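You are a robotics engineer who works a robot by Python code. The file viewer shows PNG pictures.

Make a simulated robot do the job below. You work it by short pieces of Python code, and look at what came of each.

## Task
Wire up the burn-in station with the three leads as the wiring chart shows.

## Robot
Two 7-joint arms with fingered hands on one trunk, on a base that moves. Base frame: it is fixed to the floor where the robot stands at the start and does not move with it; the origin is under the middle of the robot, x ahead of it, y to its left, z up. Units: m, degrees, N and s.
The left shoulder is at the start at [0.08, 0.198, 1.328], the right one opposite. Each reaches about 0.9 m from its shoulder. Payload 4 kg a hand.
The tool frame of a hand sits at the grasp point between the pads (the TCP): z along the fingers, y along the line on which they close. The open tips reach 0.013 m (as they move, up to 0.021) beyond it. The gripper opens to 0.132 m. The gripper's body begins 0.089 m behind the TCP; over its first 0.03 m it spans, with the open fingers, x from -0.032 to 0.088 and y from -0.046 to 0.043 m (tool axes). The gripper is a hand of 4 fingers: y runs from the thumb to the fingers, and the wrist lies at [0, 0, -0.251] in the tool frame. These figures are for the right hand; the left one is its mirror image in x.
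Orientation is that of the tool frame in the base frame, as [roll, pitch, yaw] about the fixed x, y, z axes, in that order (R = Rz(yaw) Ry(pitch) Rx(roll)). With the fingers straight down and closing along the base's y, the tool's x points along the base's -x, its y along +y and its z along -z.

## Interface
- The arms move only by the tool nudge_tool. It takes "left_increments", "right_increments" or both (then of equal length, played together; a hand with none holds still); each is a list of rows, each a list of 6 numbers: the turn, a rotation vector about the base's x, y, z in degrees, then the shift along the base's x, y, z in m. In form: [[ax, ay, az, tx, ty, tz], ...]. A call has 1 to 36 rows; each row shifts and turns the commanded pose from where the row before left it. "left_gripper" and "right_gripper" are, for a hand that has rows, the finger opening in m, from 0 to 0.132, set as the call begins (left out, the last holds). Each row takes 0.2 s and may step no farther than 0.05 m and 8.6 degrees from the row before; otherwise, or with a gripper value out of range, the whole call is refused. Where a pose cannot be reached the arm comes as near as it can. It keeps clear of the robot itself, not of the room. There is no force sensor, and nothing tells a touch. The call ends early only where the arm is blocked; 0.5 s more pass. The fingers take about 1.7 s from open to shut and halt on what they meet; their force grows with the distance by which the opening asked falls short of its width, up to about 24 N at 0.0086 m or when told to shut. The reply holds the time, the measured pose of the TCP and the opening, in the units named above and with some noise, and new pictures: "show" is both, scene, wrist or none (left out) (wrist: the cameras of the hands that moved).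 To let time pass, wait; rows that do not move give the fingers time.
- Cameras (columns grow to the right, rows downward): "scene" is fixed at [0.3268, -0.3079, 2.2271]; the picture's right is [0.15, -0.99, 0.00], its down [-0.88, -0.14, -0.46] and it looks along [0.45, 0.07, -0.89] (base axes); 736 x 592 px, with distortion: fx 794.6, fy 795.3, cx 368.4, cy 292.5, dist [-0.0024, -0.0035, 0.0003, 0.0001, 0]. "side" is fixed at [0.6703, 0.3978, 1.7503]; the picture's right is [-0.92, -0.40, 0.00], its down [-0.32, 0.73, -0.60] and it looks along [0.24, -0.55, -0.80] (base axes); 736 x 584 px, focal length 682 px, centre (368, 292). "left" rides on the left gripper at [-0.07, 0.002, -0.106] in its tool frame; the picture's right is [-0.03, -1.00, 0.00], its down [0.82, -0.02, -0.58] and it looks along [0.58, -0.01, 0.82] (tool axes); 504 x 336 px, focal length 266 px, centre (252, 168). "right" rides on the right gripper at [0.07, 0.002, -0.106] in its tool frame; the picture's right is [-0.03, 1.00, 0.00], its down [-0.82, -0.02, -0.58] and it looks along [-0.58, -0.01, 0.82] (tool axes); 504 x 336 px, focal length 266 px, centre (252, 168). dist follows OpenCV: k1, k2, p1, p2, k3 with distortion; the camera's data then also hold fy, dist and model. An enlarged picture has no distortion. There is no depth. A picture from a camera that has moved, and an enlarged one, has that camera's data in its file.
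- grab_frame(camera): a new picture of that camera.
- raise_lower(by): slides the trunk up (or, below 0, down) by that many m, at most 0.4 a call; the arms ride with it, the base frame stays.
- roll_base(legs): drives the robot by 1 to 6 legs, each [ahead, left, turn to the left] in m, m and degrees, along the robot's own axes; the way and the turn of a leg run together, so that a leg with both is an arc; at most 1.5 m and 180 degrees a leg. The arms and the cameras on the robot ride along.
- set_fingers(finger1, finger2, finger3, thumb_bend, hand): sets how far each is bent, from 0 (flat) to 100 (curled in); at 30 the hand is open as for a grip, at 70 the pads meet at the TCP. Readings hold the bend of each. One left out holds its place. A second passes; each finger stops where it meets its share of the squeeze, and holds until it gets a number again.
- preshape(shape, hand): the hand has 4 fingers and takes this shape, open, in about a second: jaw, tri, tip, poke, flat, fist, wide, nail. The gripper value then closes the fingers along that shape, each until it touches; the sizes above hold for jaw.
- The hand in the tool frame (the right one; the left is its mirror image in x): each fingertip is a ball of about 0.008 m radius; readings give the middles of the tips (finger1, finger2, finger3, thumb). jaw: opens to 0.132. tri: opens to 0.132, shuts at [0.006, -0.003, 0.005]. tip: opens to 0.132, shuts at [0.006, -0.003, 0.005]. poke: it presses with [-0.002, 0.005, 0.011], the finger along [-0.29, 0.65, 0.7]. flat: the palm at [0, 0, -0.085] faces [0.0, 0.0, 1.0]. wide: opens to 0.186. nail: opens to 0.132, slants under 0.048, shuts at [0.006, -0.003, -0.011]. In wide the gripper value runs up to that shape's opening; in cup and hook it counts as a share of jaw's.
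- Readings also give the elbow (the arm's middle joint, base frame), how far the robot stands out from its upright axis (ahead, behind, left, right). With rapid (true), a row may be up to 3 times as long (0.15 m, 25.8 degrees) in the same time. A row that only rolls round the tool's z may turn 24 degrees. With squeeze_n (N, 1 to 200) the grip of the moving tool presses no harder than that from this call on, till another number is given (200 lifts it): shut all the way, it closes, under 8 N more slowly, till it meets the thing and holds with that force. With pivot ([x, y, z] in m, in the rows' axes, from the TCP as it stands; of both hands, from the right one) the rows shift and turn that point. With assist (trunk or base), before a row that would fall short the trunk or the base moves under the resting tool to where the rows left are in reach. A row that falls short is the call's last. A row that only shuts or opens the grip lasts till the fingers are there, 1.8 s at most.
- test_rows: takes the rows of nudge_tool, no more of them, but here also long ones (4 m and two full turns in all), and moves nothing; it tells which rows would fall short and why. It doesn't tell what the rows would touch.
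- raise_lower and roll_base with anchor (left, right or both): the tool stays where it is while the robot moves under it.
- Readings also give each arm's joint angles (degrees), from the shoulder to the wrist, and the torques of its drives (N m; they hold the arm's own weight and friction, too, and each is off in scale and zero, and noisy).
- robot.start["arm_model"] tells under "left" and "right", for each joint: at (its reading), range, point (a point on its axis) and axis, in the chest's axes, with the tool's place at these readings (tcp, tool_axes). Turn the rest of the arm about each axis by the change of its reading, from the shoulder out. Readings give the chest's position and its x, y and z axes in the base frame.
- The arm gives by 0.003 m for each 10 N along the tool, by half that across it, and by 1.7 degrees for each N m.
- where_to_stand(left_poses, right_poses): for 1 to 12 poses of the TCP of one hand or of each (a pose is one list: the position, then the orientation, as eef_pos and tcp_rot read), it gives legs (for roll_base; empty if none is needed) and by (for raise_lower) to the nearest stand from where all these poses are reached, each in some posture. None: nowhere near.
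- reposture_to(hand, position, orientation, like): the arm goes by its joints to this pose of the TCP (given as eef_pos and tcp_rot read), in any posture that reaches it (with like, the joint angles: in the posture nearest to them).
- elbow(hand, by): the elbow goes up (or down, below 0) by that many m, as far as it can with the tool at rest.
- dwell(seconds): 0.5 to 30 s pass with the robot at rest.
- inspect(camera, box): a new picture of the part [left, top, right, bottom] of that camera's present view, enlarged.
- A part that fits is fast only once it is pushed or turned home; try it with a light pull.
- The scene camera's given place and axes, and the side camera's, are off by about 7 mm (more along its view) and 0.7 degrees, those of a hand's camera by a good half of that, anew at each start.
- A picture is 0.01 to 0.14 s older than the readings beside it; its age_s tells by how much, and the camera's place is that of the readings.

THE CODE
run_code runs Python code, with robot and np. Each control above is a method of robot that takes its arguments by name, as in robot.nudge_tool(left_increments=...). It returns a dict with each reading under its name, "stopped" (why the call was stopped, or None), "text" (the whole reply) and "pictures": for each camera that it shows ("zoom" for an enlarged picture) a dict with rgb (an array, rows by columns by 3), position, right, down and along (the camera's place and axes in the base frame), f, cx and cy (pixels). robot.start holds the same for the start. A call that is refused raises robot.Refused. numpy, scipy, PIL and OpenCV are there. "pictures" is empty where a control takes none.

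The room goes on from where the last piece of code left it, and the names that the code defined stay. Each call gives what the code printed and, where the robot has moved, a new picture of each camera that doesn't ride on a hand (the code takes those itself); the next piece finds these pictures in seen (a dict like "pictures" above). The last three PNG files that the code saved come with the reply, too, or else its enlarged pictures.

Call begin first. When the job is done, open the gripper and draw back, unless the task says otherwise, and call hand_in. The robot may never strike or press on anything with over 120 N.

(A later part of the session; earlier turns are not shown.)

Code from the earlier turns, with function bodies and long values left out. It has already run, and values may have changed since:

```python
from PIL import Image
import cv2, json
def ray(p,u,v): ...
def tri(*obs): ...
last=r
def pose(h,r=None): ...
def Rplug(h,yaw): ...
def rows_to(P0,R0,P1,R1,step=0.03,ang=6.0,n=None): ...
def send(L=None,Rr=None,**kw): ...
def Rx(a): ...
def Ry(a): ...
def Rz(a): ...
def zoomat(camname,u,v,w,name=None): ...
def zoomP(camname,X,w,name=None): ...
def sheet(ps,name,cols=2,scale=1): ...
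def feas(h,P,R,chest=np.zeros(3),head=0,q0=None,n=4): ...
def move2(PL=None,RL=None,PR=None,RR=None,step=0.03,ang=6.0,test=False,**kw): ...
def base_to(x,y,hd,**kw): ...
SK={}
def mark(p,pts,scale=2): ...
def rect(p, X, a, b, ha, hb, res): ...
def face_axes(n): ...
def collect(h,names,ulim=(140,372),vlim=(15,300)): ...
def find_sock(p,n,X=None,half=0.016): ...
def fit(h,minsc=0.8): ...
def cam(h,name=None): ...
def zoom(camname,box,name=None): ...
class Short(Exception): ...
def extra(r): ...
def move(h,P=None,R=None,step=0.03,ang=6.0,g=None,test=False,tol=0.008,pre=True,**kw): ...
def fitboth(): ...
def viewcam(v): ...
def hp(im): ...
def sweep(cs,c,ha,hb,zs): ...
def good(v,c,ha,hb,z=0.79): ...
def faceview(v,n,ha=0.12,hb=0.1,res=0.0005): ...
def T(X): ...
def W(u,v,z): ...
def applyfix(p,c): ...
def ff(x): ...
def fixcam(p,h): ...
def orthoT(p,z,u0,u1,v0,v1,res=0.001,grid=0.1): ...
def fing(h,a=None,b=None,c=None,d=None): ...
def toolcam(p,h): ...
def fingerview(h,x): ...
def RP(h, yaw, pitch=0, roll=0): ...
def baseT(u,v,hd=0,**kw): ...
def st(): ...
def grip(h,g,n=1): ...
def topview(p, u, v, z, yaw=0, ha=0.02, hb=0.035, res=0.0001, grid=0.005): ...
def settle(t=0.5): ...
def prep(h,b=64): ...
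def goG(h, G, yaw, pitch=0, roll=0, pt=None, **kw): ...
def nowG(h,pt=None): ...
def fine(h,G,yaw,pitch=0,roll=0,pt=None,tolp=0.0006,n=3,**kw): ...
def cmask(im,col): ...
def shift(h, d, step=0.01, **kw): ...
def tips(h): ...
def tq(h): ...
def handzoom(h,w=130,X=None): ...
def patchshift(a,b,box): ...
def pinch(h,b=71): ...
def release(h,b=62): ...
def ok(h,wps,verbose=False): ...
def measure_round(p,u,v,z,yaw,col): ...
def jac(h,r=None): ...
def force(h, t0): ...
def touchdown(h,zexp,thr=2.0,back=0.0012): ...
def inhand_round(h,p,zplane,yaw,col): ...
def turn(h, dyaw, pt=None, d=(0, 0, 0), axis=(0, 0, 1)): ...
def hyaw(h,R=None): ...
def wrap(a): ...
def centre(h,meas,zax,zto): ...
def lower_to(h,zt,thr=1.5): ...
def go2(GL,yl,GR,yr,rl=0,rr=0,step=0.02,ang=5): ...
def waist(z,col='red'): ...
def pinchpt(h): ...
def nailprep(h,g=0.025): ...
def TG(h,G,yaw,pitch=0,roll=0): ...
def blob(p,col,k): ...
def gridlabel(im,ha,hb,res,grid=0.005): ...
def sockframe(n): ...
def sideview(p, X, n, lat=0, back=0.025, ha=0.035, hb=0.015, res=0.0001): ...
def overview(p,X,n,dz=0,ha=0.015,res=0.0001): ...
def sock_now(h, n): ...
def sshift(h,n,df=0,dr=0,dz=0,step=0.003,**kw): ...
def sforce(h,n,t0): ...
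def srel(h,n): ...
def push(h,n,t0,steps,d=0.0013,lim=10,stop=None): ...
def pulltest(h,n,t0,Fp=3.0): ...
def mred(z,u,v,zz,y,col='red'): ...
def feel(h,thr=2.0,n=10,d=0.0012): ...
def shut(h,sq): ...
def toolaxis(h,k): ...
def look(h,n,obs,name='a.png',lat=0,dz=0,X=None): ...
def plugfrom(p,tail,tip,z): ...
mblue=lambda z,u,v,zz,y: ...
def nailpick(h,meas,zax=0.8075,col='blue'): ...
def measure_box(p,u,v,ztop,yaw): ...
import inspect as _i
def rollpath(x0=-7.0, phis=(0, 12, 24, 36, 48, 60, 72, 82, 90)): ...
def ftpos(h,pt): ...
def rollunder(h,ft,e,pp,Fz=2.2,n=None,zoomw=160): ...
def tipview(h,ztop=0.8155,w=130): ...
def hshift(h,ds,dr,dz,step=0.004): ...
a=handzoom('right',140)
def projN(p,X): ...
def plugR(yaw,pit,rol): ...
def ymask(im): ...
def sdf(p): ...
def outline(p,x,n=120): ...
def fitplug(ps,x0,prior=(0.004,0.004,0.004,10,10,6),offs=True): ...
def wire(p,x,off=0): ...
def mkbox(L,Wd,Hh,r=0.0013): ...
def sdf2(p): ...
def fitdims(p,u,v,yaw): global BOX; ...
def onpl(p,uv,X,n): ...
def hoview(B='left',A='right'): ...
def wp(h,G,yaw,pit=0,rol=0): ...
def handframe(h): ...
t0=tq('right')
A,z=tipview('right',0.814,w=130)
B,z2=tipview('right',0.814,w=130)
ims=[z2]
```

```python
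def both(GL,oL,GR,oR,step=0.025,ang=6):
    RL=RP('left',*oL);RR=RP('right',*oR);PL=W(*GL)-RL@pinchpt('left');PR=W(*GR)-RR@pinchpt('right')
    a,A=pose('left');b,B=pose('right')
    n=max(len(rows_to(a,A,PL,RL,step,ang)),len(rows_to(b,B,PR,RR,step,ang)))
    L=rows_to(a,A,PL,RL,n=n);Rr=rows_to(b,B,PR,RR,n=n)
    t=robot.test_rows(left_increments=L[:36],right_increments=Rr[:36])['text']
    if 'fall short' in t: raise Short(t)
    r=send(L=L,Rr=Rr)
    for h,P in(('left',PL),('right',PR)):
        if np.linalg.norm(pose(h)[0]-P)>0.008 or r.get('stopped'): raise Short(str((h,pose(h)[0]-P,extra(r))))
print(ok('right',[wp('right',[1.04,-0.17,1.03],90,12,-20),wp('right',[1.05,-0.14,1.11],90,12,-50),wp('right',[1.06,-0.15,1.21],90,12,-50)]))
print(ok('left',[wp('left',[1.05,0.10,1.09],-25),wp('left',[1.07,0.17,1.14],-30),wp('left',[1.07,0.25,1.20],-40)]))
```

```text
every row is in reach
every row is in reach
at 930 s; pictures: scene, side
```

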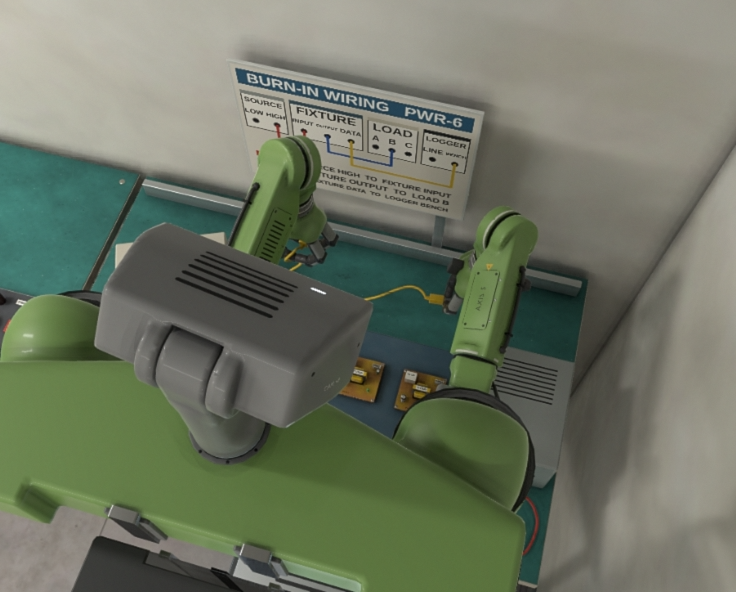

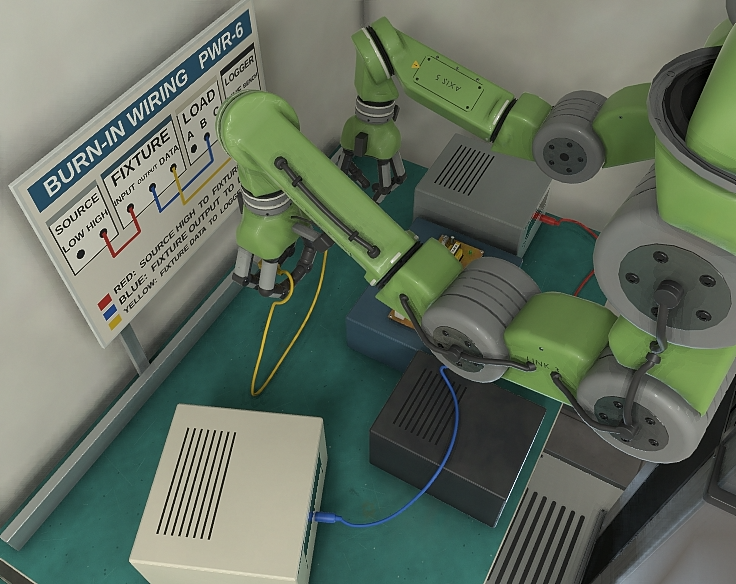

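```python
a=handzoom('right',140)
both([1.05,0.10,1.09],(-5,0,0),[1.04,-0.17,1.03],(90,12,-20))
both([1.07,0.17,1.14],(0,0,0),[1.05,-0.14,1.11],(90,12,-50))
both([1.08,0.24,1.20],(0,0,0),[1.06,-0.15,1.21],(90,12,-50))
settle(0.5);st()
sheet([a,handzoom('right',140),handzoom('left',150),cam('right'),cam('left')],'a.png',3)
```

```text
left T [1.0658 0.2403 1.1871] yaw 0.3 pitch 0.1 roll -0.3 bend [77.0, 73.0, 73.0, 87.0] q [16, 22, 81, 12, 113, 156, 7] elb [0.78 0.16 1.34]
right T [ 1.0604 -0.1696  1.2111] yaw 90.4 pitch 11.7 roll -50.0 bend [73.0, 70.0, 69.0, 57.0] q [-14, -9, 45, 109, 143, 115, -29] elb [ 0.67 -0.27  1.14]
base T [ 0.493  -0.1026] -0.1 chest z 1.4209 t 936.7
at 937 s; pictures: scene, side, a.png
```

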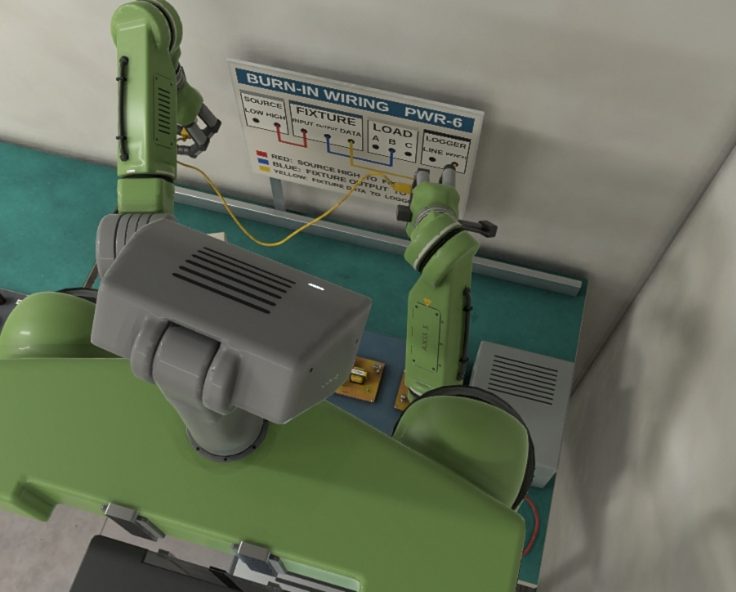

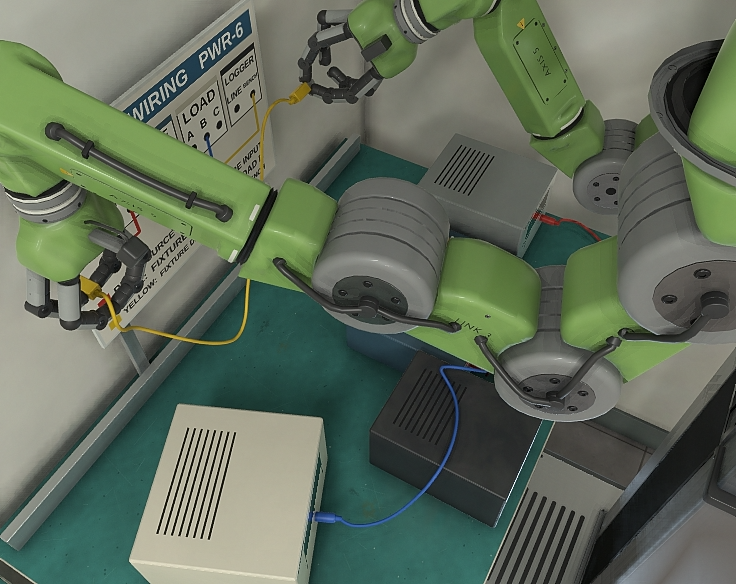

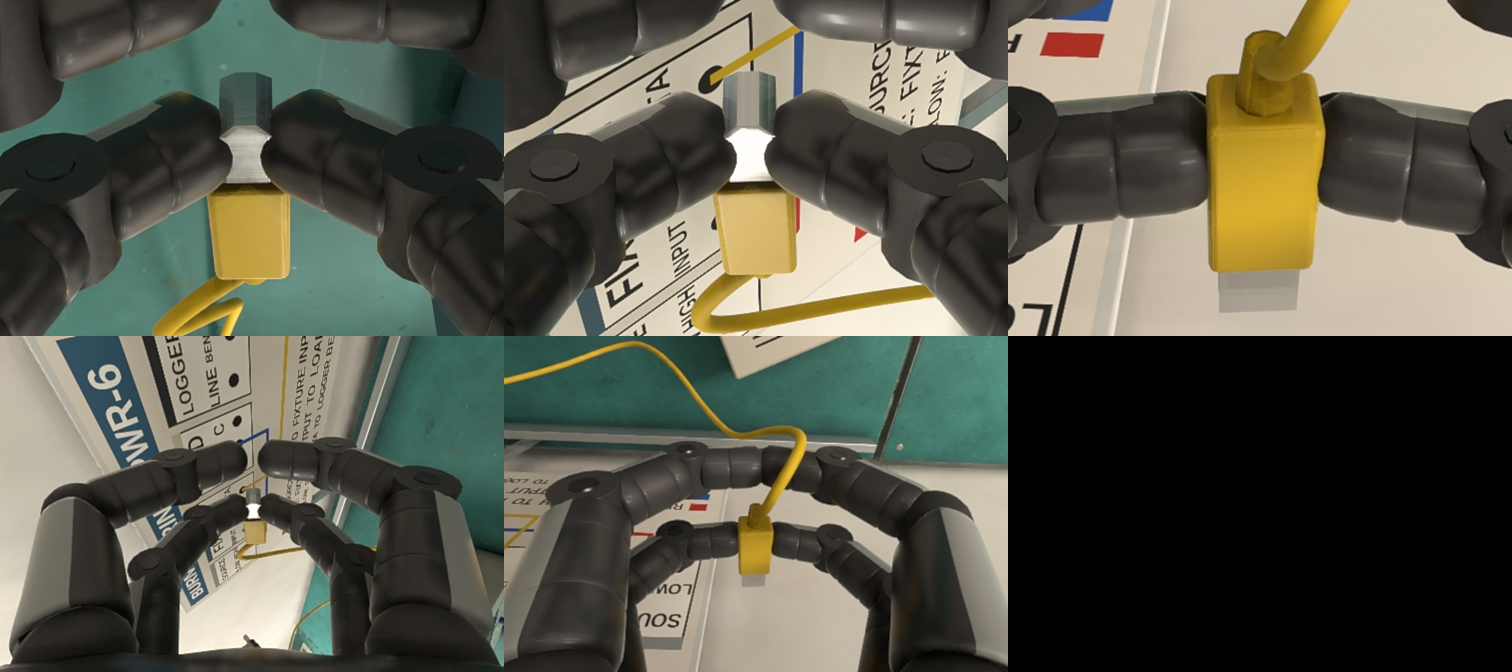

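```python
p=cam('scene');print([T(onpl(p,(268,246),W(uu,0,0),W(1,0,0))).round(3) for uu in (1.02,1.04,1.06)])
low=T(onpl(p,(268,246),W(1.06,0,0),W(1,0,0)))[2]
if low>0.955:
    baseT(0.16,-0.12,0);settle(0.5)
st()
sheet([handzoom('right',140),handzoom('left',150),cam('left')],'a.png',3)
```

```text
[array([1.02 , 0.102, 0.999]), array([1.04 , 0.113, 0.962]), array([1.06 , 0.125, 0.924])]
left T [1.0658 0.2403 1.1871] yaw 0.3 pitch 0.1 roll -0.3 bend [77.0, 73.0, 73.0, 87.0] q [16, 22, 81, 12, 113, 156, 7] elb [0.78 0.16 1.34]
right T [ 1.0604 -0.1696  1.2111] yaw 90.4 pitch 11.7 roll -50.0 bend [73.0, 70.0, 69.0, 57.0] q [-14, -9, 45, 109, 143, 115, -29] elb [ 0.67 -0.27  1.14]
base T [ 0.493  -0.1026] -0.1 chest z 1.4209 t 936.7
at 937 s; pictures: a.png
```

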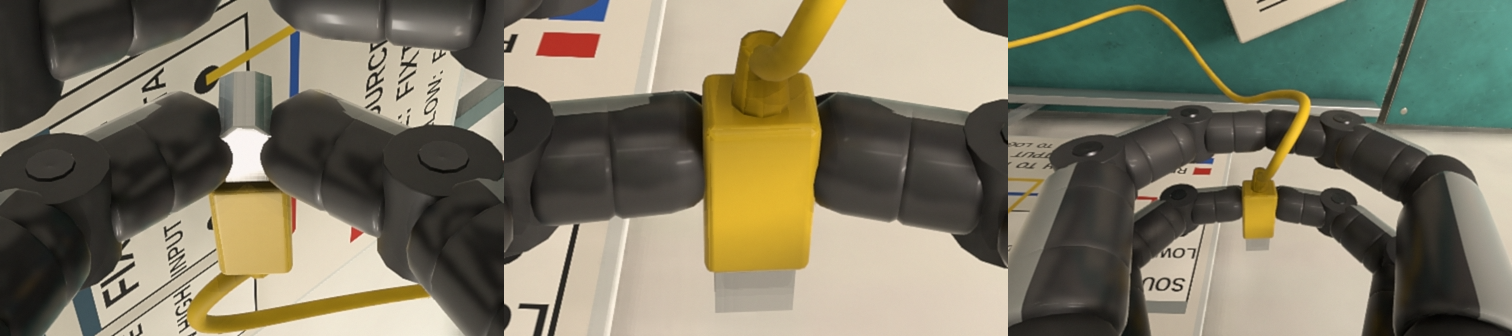

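```python
pl=cam('left');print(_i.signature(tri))
def tri2(p,a,q,b):
    o1,d1=ray(p,*a);o2,d2=ray(q,*b);t=np.linalg.lstsq(np.c_[d1,-d2],o2-o1,rcond=None)[0];X1=o1+d1*t[0];X2=o2+d2*t[1];return T((X1+X2)/2).round(3),np.linalg.norm(X1-X2).round(4)
print(tri2(p,(268,246),pl,(129,7)))
both([1.07,0.29,1.215],(0,0,0),[1.06,-0.16,1.235],(90,12,-50));settle(1.0)
sheet([cam('left'),cam('right')],'a.png',2)
```

```text
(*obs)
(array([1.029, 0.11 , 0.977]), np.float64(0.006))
at 939 s; pictures: scene, side, a.png
```

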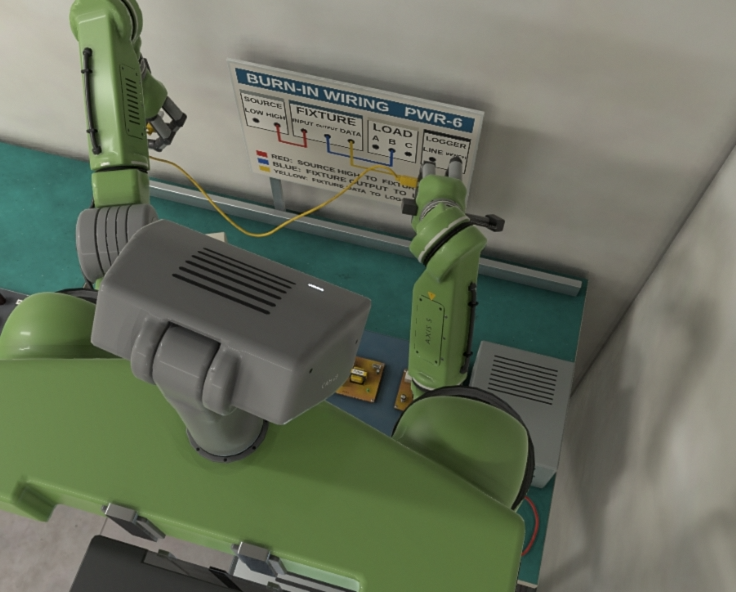

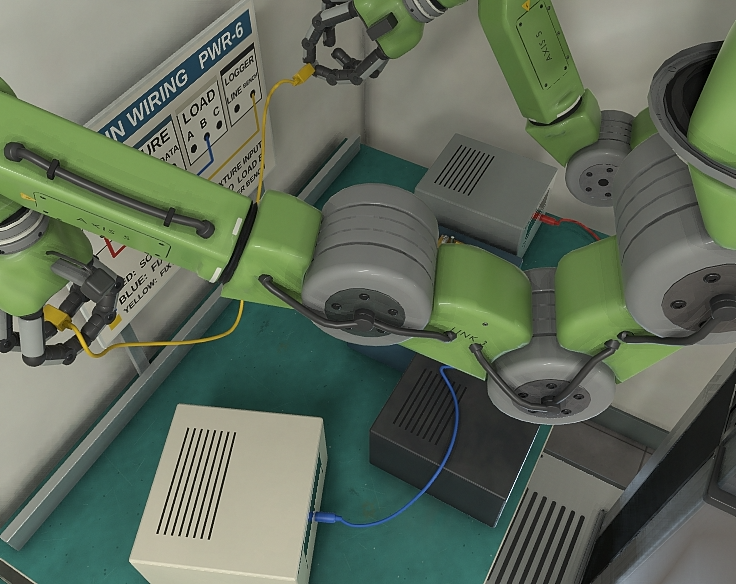

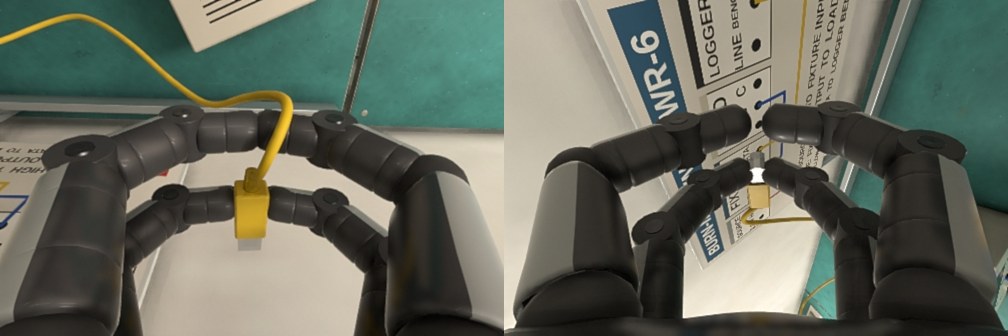

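```python
baseT(0.09,-0.13,0);settle(0.8);st()
print(ok('left',[wp('left',[0.58,0.15,1.08],0),wp('left',[0.55,0.03,0.92],0),wp('left',[0.56,0.005,0.844],0),wp('left',[0.61,0.005,0.844],0)],True))
zb=zoomP('scene',SK['BENCH'],100)
sheet([handzoom('right',140),handzoom('left',150),cam('left')],'a.png',3)
```

```text
base [0.0733, -0.1355, -5.9] []
left T [0.6457 0.2646 1.2053] yaw 0.3 pitch 0.0 roll 0.0 bend [77.0, 73.0, 73.0, 87.0] q [22, 26, 82, 9, 110, 159, -2] elb [0.38 0.15 1.35]
right T [ 0.6552 -0.2026  1.2347] yaw 90.3 pitch 11.9 roll -50.3 bend [73.0, 70.0, 69.0, 57.0] q [-13, -8, 49, 108, 140, 121, -33] elb [ 0.28 -0.3   1.15]
base T [ 0.0875 -0.1268] 0.3 chest z 1.42 t 943.1
every row is in reach
at 944 s; pictures: scene, side, a.png
```

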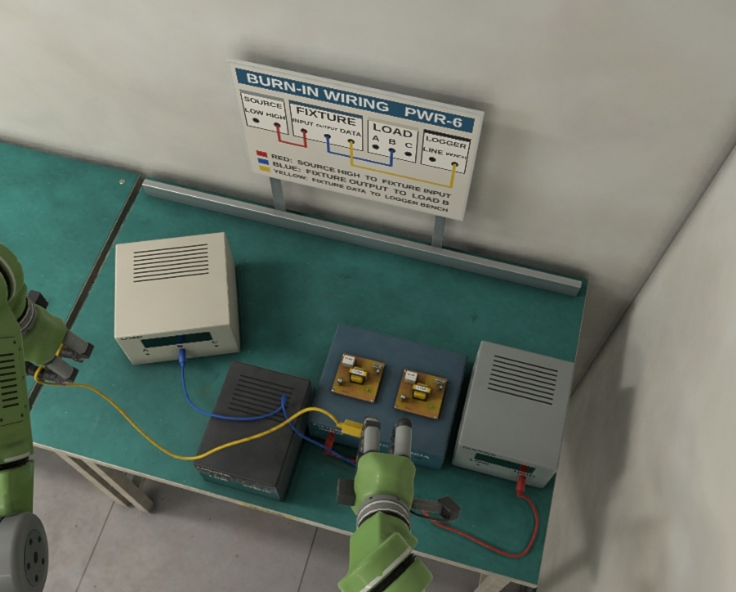

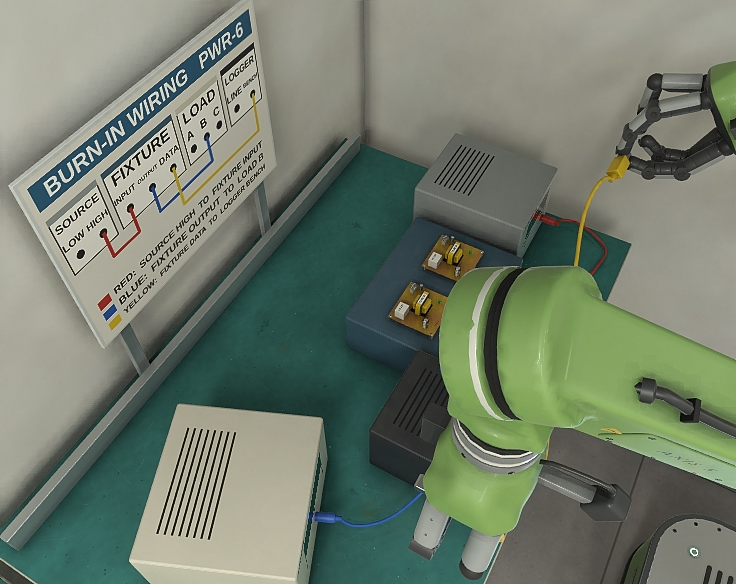

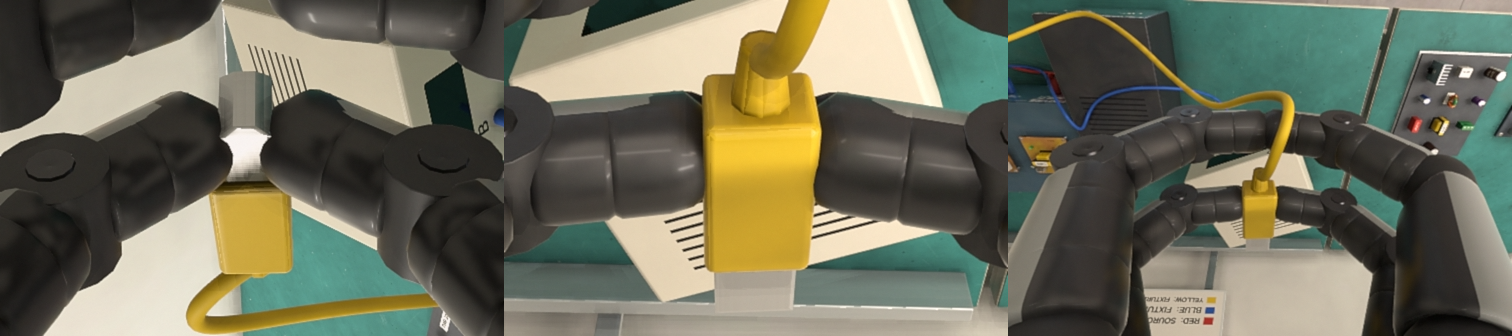

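```python
both([0.60,0.17,1.09],(0,0,0),[0.61,-0.19,1.18],(90,12,-50))
both([0.555,0.04,0.93],(0,0,3),[0.60,-0.20,1.12],(90,12,-50))
goG('left',[0.56,0.005,0.86],0,0,3,step=0.02)
goG('left',[0.565,0.005,0.8442],0,0,3,step=0.008);settle(0.8);st();print(srel('left','BENCH'))
zo=zoomP('left',SK['BENCH']-W(0.025,0,0),170)
sheet([cam('left'),zo,cam('right')],'a.png',3)
```

```text
left T [0.5476 0.005  0.8325] yaw -0.2 pitch 0.0 roll 3.1 bend [77.0, 73.0, 73.0, 87.0] q [-12, -11, 40, 61, 142, 109, 66] elb [0.25 0.05 1.12]
right T [ 0.5978 -0.2172  1.1214] yaw 90.0 pitch 11.6 roll -49.6 bend [73.0, 70.0, 69.0, 57.0] q [-13, -24, 33, 123, 151, 98, -21] elb [ 0.17 -0.33  1.1 ]
base T [ 0.0876 -0.1268] 0.3 chest z 1.4191 t 952.0
[-59.9   0.6  -2.7]
at 952 s; pictures: scene, side, a.png
```

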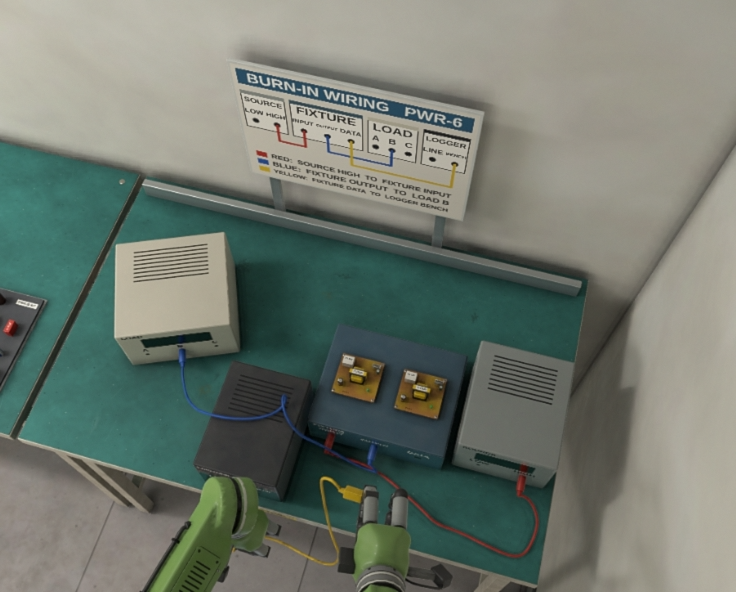

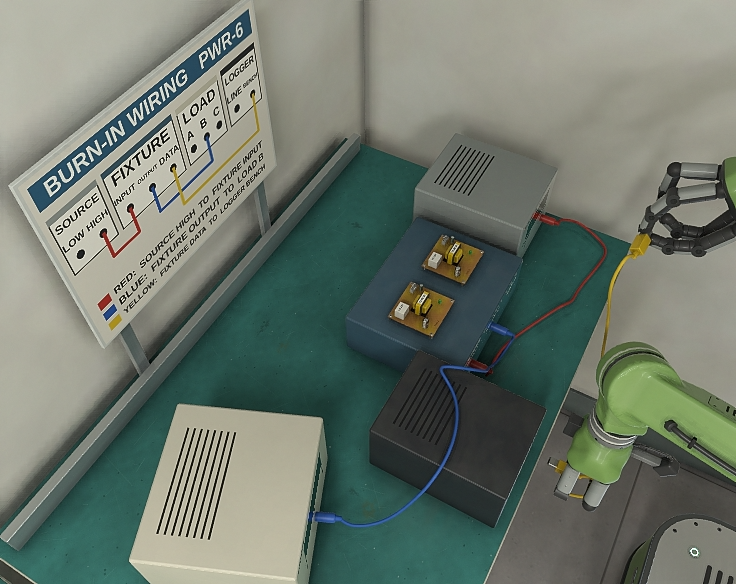

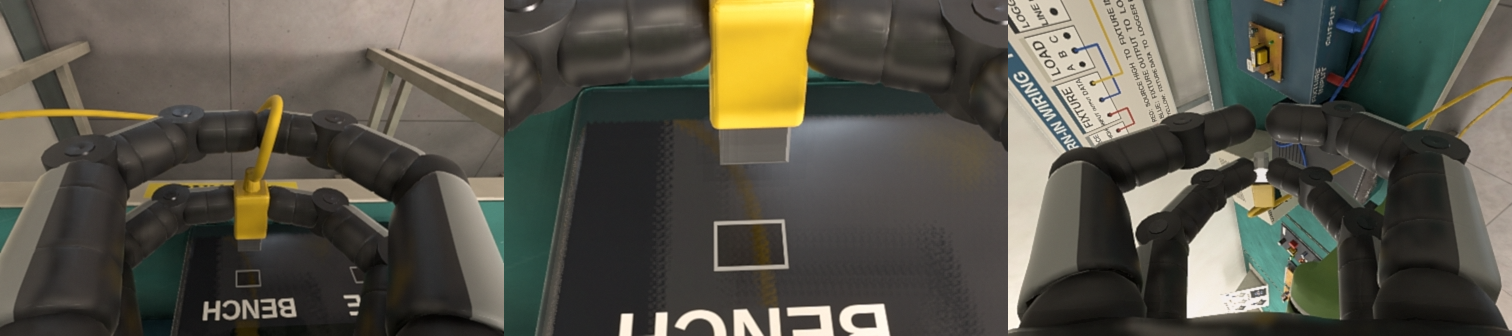

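```python
def faceview(p,n,ha=0.012,hb=0.012,res=0.00005):
    f,rt,up=sockframe(n);return gridlabel(rect(p,SK[n],rt,-up,ha,hb,res),ha,hb,res)
def ylook(h,n,dzp,name='a.png',obs='side'):
    f,rt,up=sockframe(n);G=W(*nowG(h))
    zh=zoomP(h,(G+f*0.022)*0.6+0.4*SK[n],130);Gp=zh['P']+zh['R']@pinchpt(h)
    print('pic srel',(np.array([(Gp-SK[n])@a for a in (f,rt,up)])*1000).round(1))
    A=faceview(zh,n);B=overview(zh,SK[n],n,(Gp-SK[n])[2]+dzp+0.004)
    zs=zoomP(obs,G+f*0.02,122 if obs in('side','scene') else 84);C=sideview(zs,SK[n],n)
    o=np.zeros((820,1484,3),np.uint8);o[:A.shape[0],:A.shape[1]]=A;o[:B.shape[0],480:480+B.shape[1]]=B;o[:C.shape[0],784:784+C.shape[1]]=C[:,:700];o[484:820,:504]=zh['rgb'] 
    zz=cv2.resize(zs['rgb'],(630,500));o[320:820,800:1430]=zz
    o=(255*(o/255.)**0.75).astype(np.uint8);Image.fromarray(o).save(name);return zh,zs
_=ylook('left','BENCH',0.0018)
```

```text
pic srel [-61.6   0.3  -1.4]
at 952 s; pictures: a.png
```

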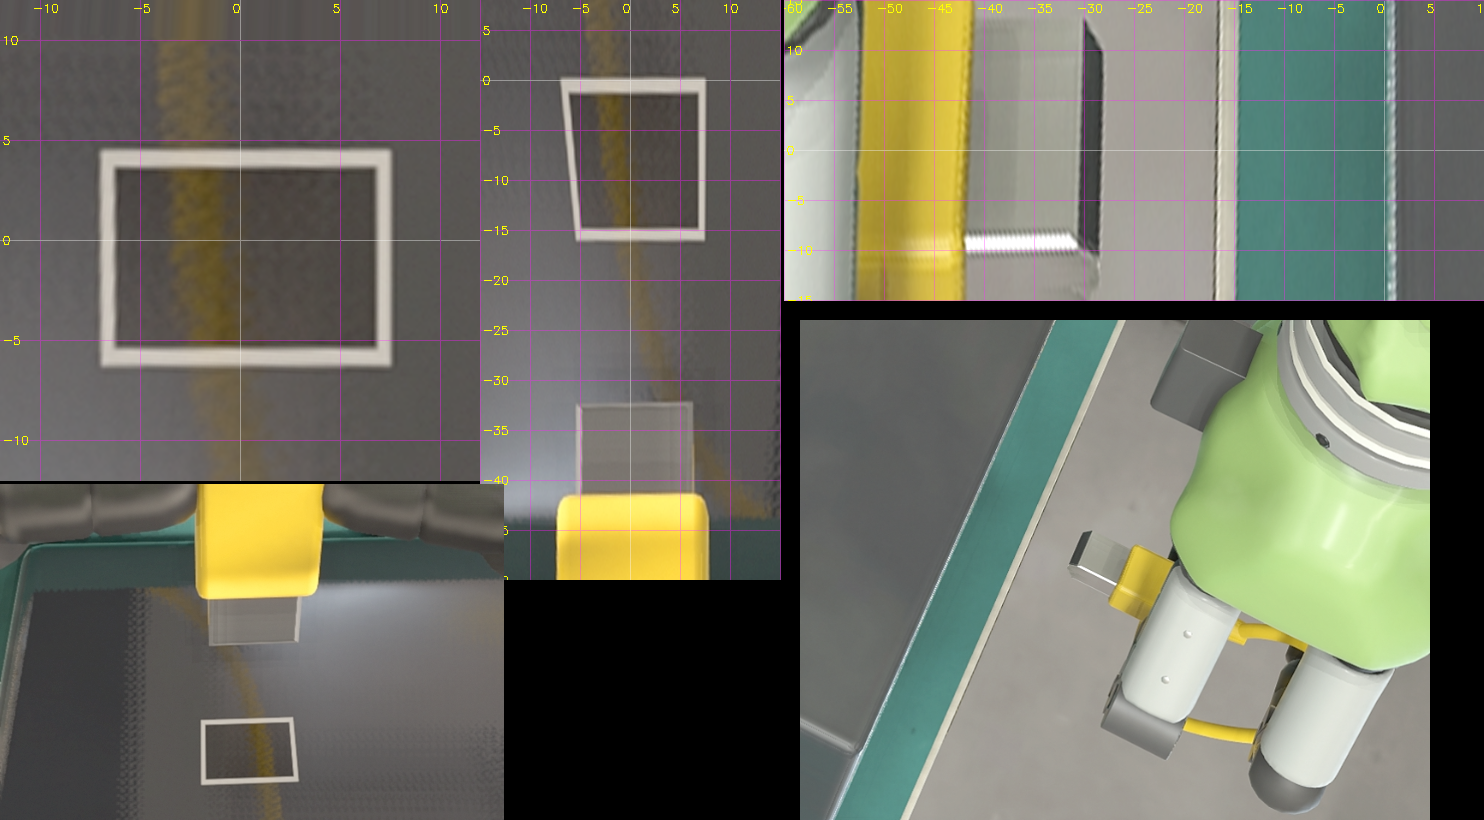

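```python
sshift('left','BENCH',0.023,0,0.0,step=0.005);settle(0.6);print(srel('left','BENCH'))
_=ylook('left','BENCH',0.0018)
```

```text
[-36.4  -1.   -2. ]
pic srel [-37.6   0.3  -2. ]
at 954 s; pictures: scene, side, a.png
```

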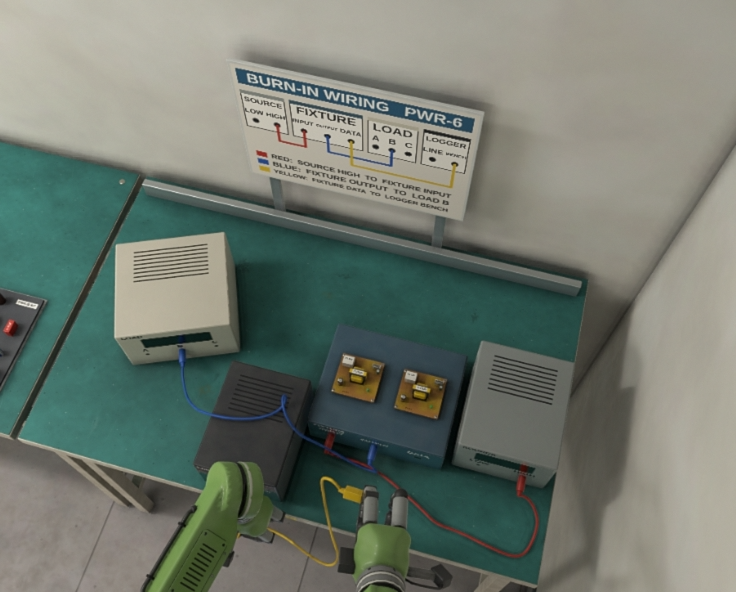

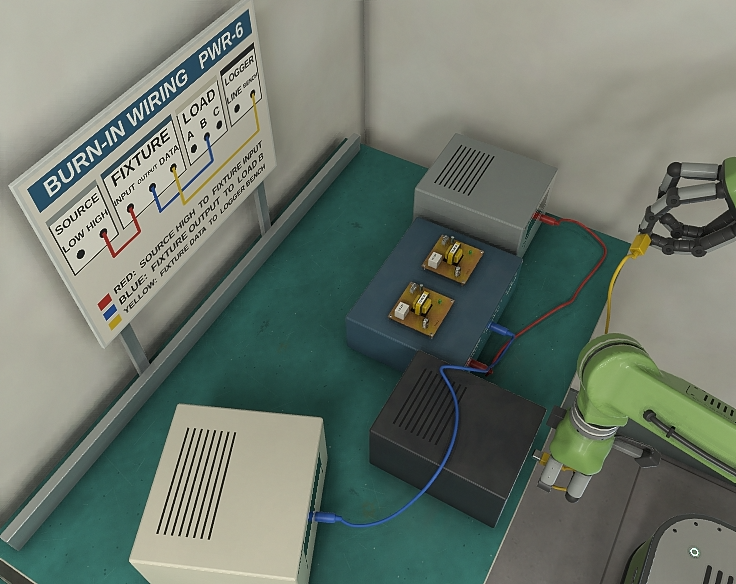

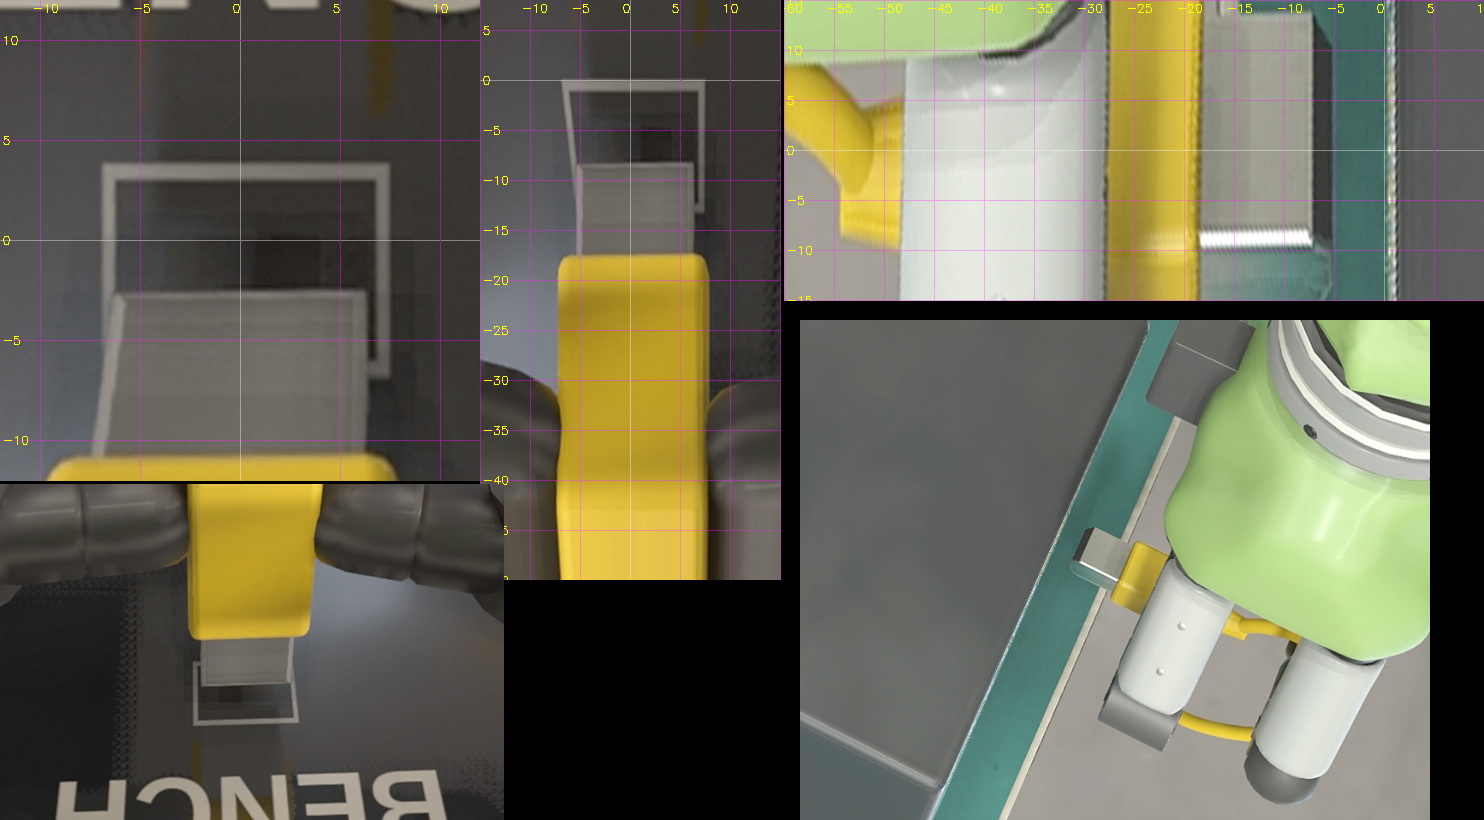

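```python
sshift('left','BENCH',0.004,0,0.0,step=0.002);settle(0.6);print(srel('left','BENCH'))
t0=tq('left')
_=ylook('left','BENCH',0.0018)
```

```text
[-32.7  -1.3  -1.4]
pic srel [-33.1   1.5  -0.9]
at 955 s; pictures: scene, side, a.png
```

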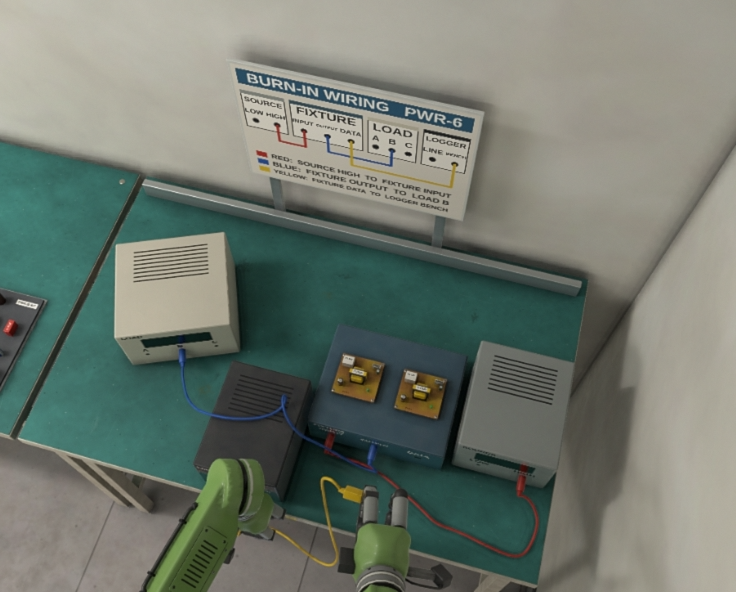

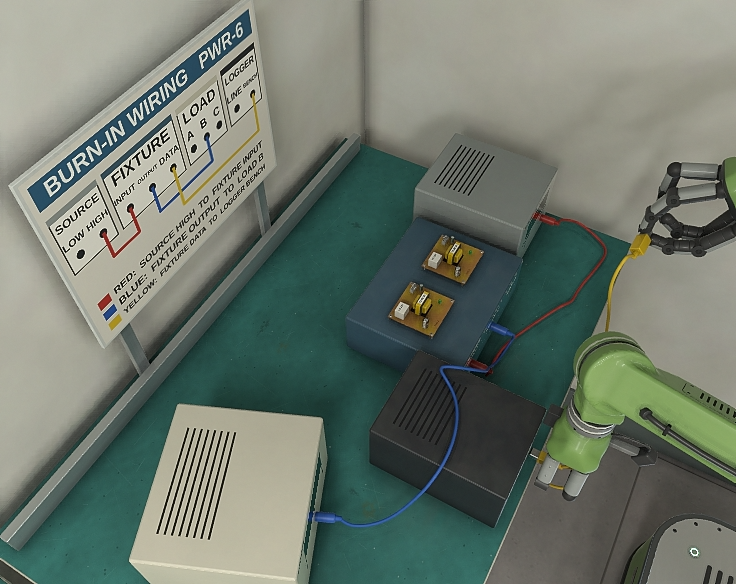

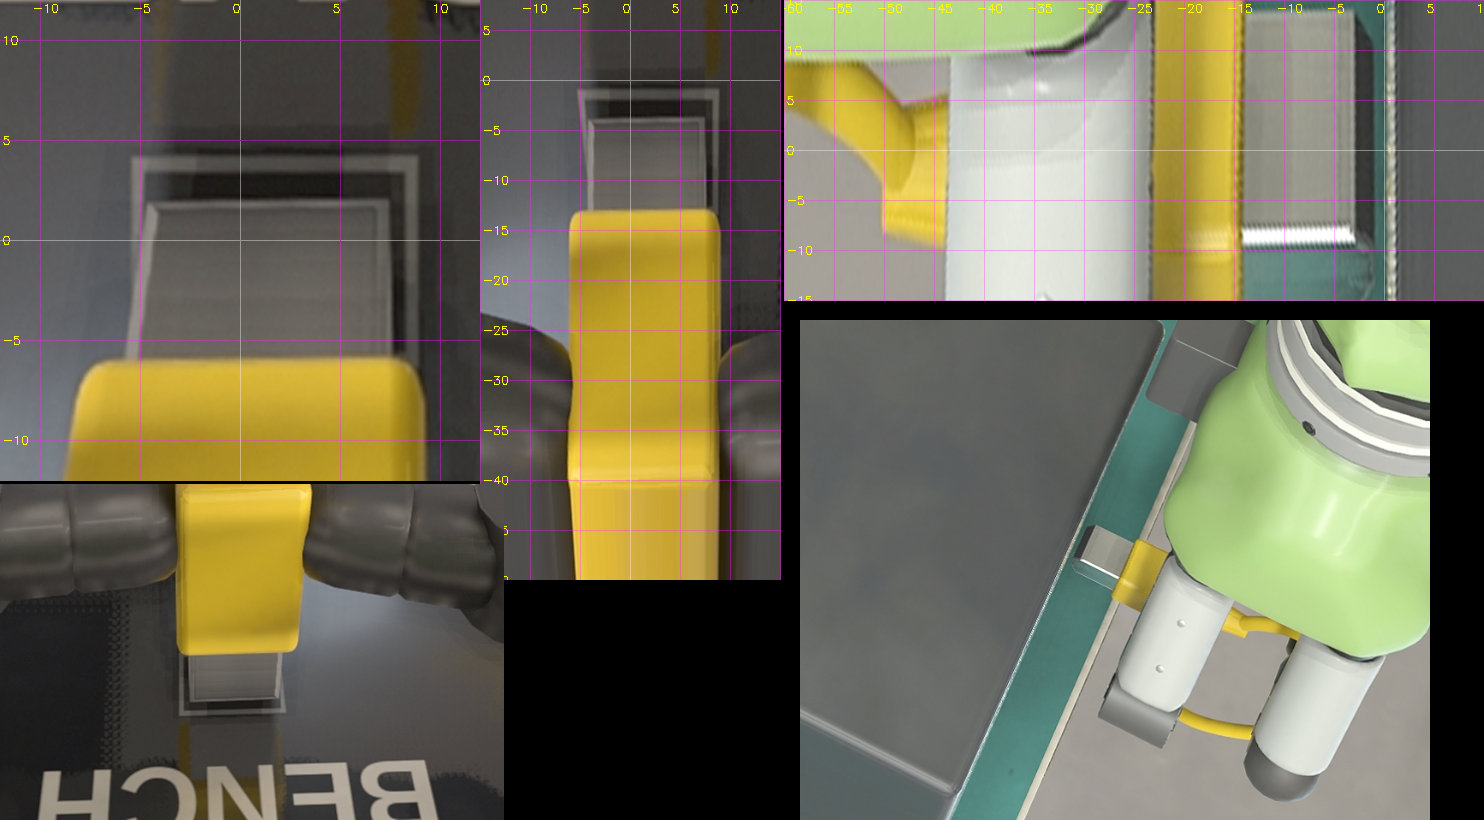

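```python
sshift('left','BENCH',0.0005,0.0001,-0.0013);settle(0.5)
push('left','BENCH',t0,8,lim=4.5)
_=ylook('left','BENCH',0.0018)
```

```text
[-31.6  -0.2  -3.9] [ 0.5  0.3 -0.1]
[-31.1  -0.6  -4.5] [-0.3 -0.1  0.5]
[-28.2  -1.4  -2.7] [-1.1  0.5  0.3]
[-27.7   0.1  -2.9] [-2.9  0.3  0.5]
[-26.5  -1.4  -2.3] [-4.3  0.4  0.9]
[-26.2  -1.4  -2.4] [-4.6  0.3  0.9]
pic srel [-28.1   2.5  -2.7]
at 959 s; pictures: scene, side, a.png
```

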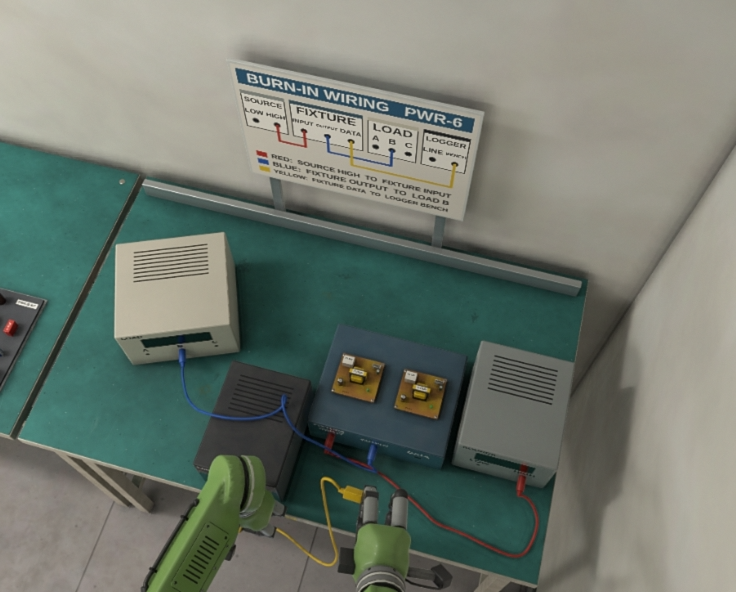

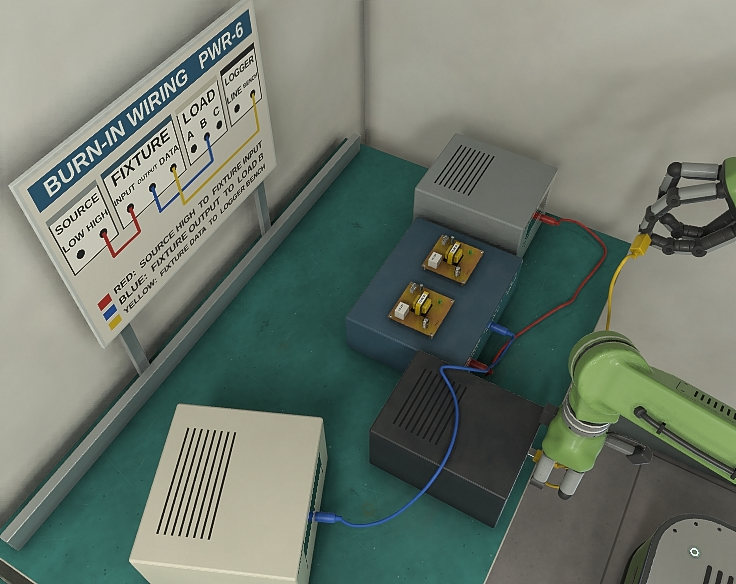

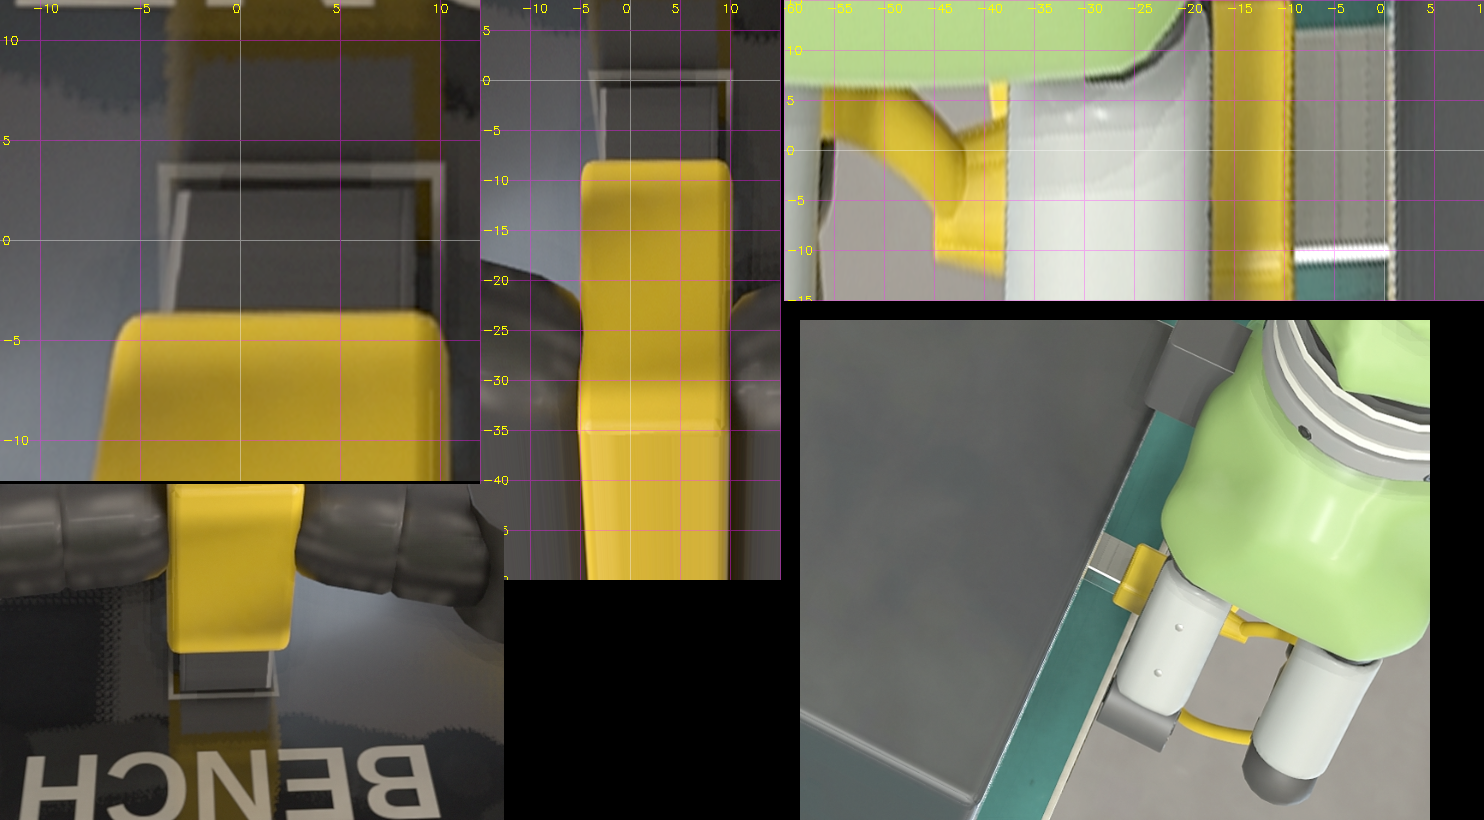

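```python
shut('left',24)
push('left','BENCH',t0,16,lim=15.5)
_=ylook('left','BENCH',0.0018)
```

```text
shut [[-0.018, 0.0031, -0.0122], [0.0182, 0.0125, -0.013], [0.0173, -0.0128, -0.0125], [-0.0175, -0.0075, -0.0123]]
[-25.6  -0.8  -3.6] [-6.5  0.7  1.5]
[-23.5  -0.2  -4.5] [-7.7 -1.4  1.3]
[-23.3  -0.3  -4.7] [-9.8 -1.   1.6]
[-23.3  -0.4  -2.9] [-9.5  0.6  1.5]
[-22.8  -0.3  -2.9] [-10.5   0.3   0.6]
[-21.   -1.2  -3.9] [-11.    0.4   0.5]
[-20.8  -1.2  -4. ] [-11.6   0.5   0. ]
[-20.5  -0.5  -3.6] [-14.1   0.5   2.7]
[-16.6   0.4  -4.6] [-10.3   0.1   0.1]
[-16.5   0.4  -4.5] [-13.2   0.    3.1]
[-16.3   0.5  -4.5] [-14.9  -1.    1.5]
[-16.1   0.6  -4.4] [-17.   -0.8   1.8]
pic srel [-17.5   1.3  -2. ]
at 966 s; pictures: scene, side, a.png
```

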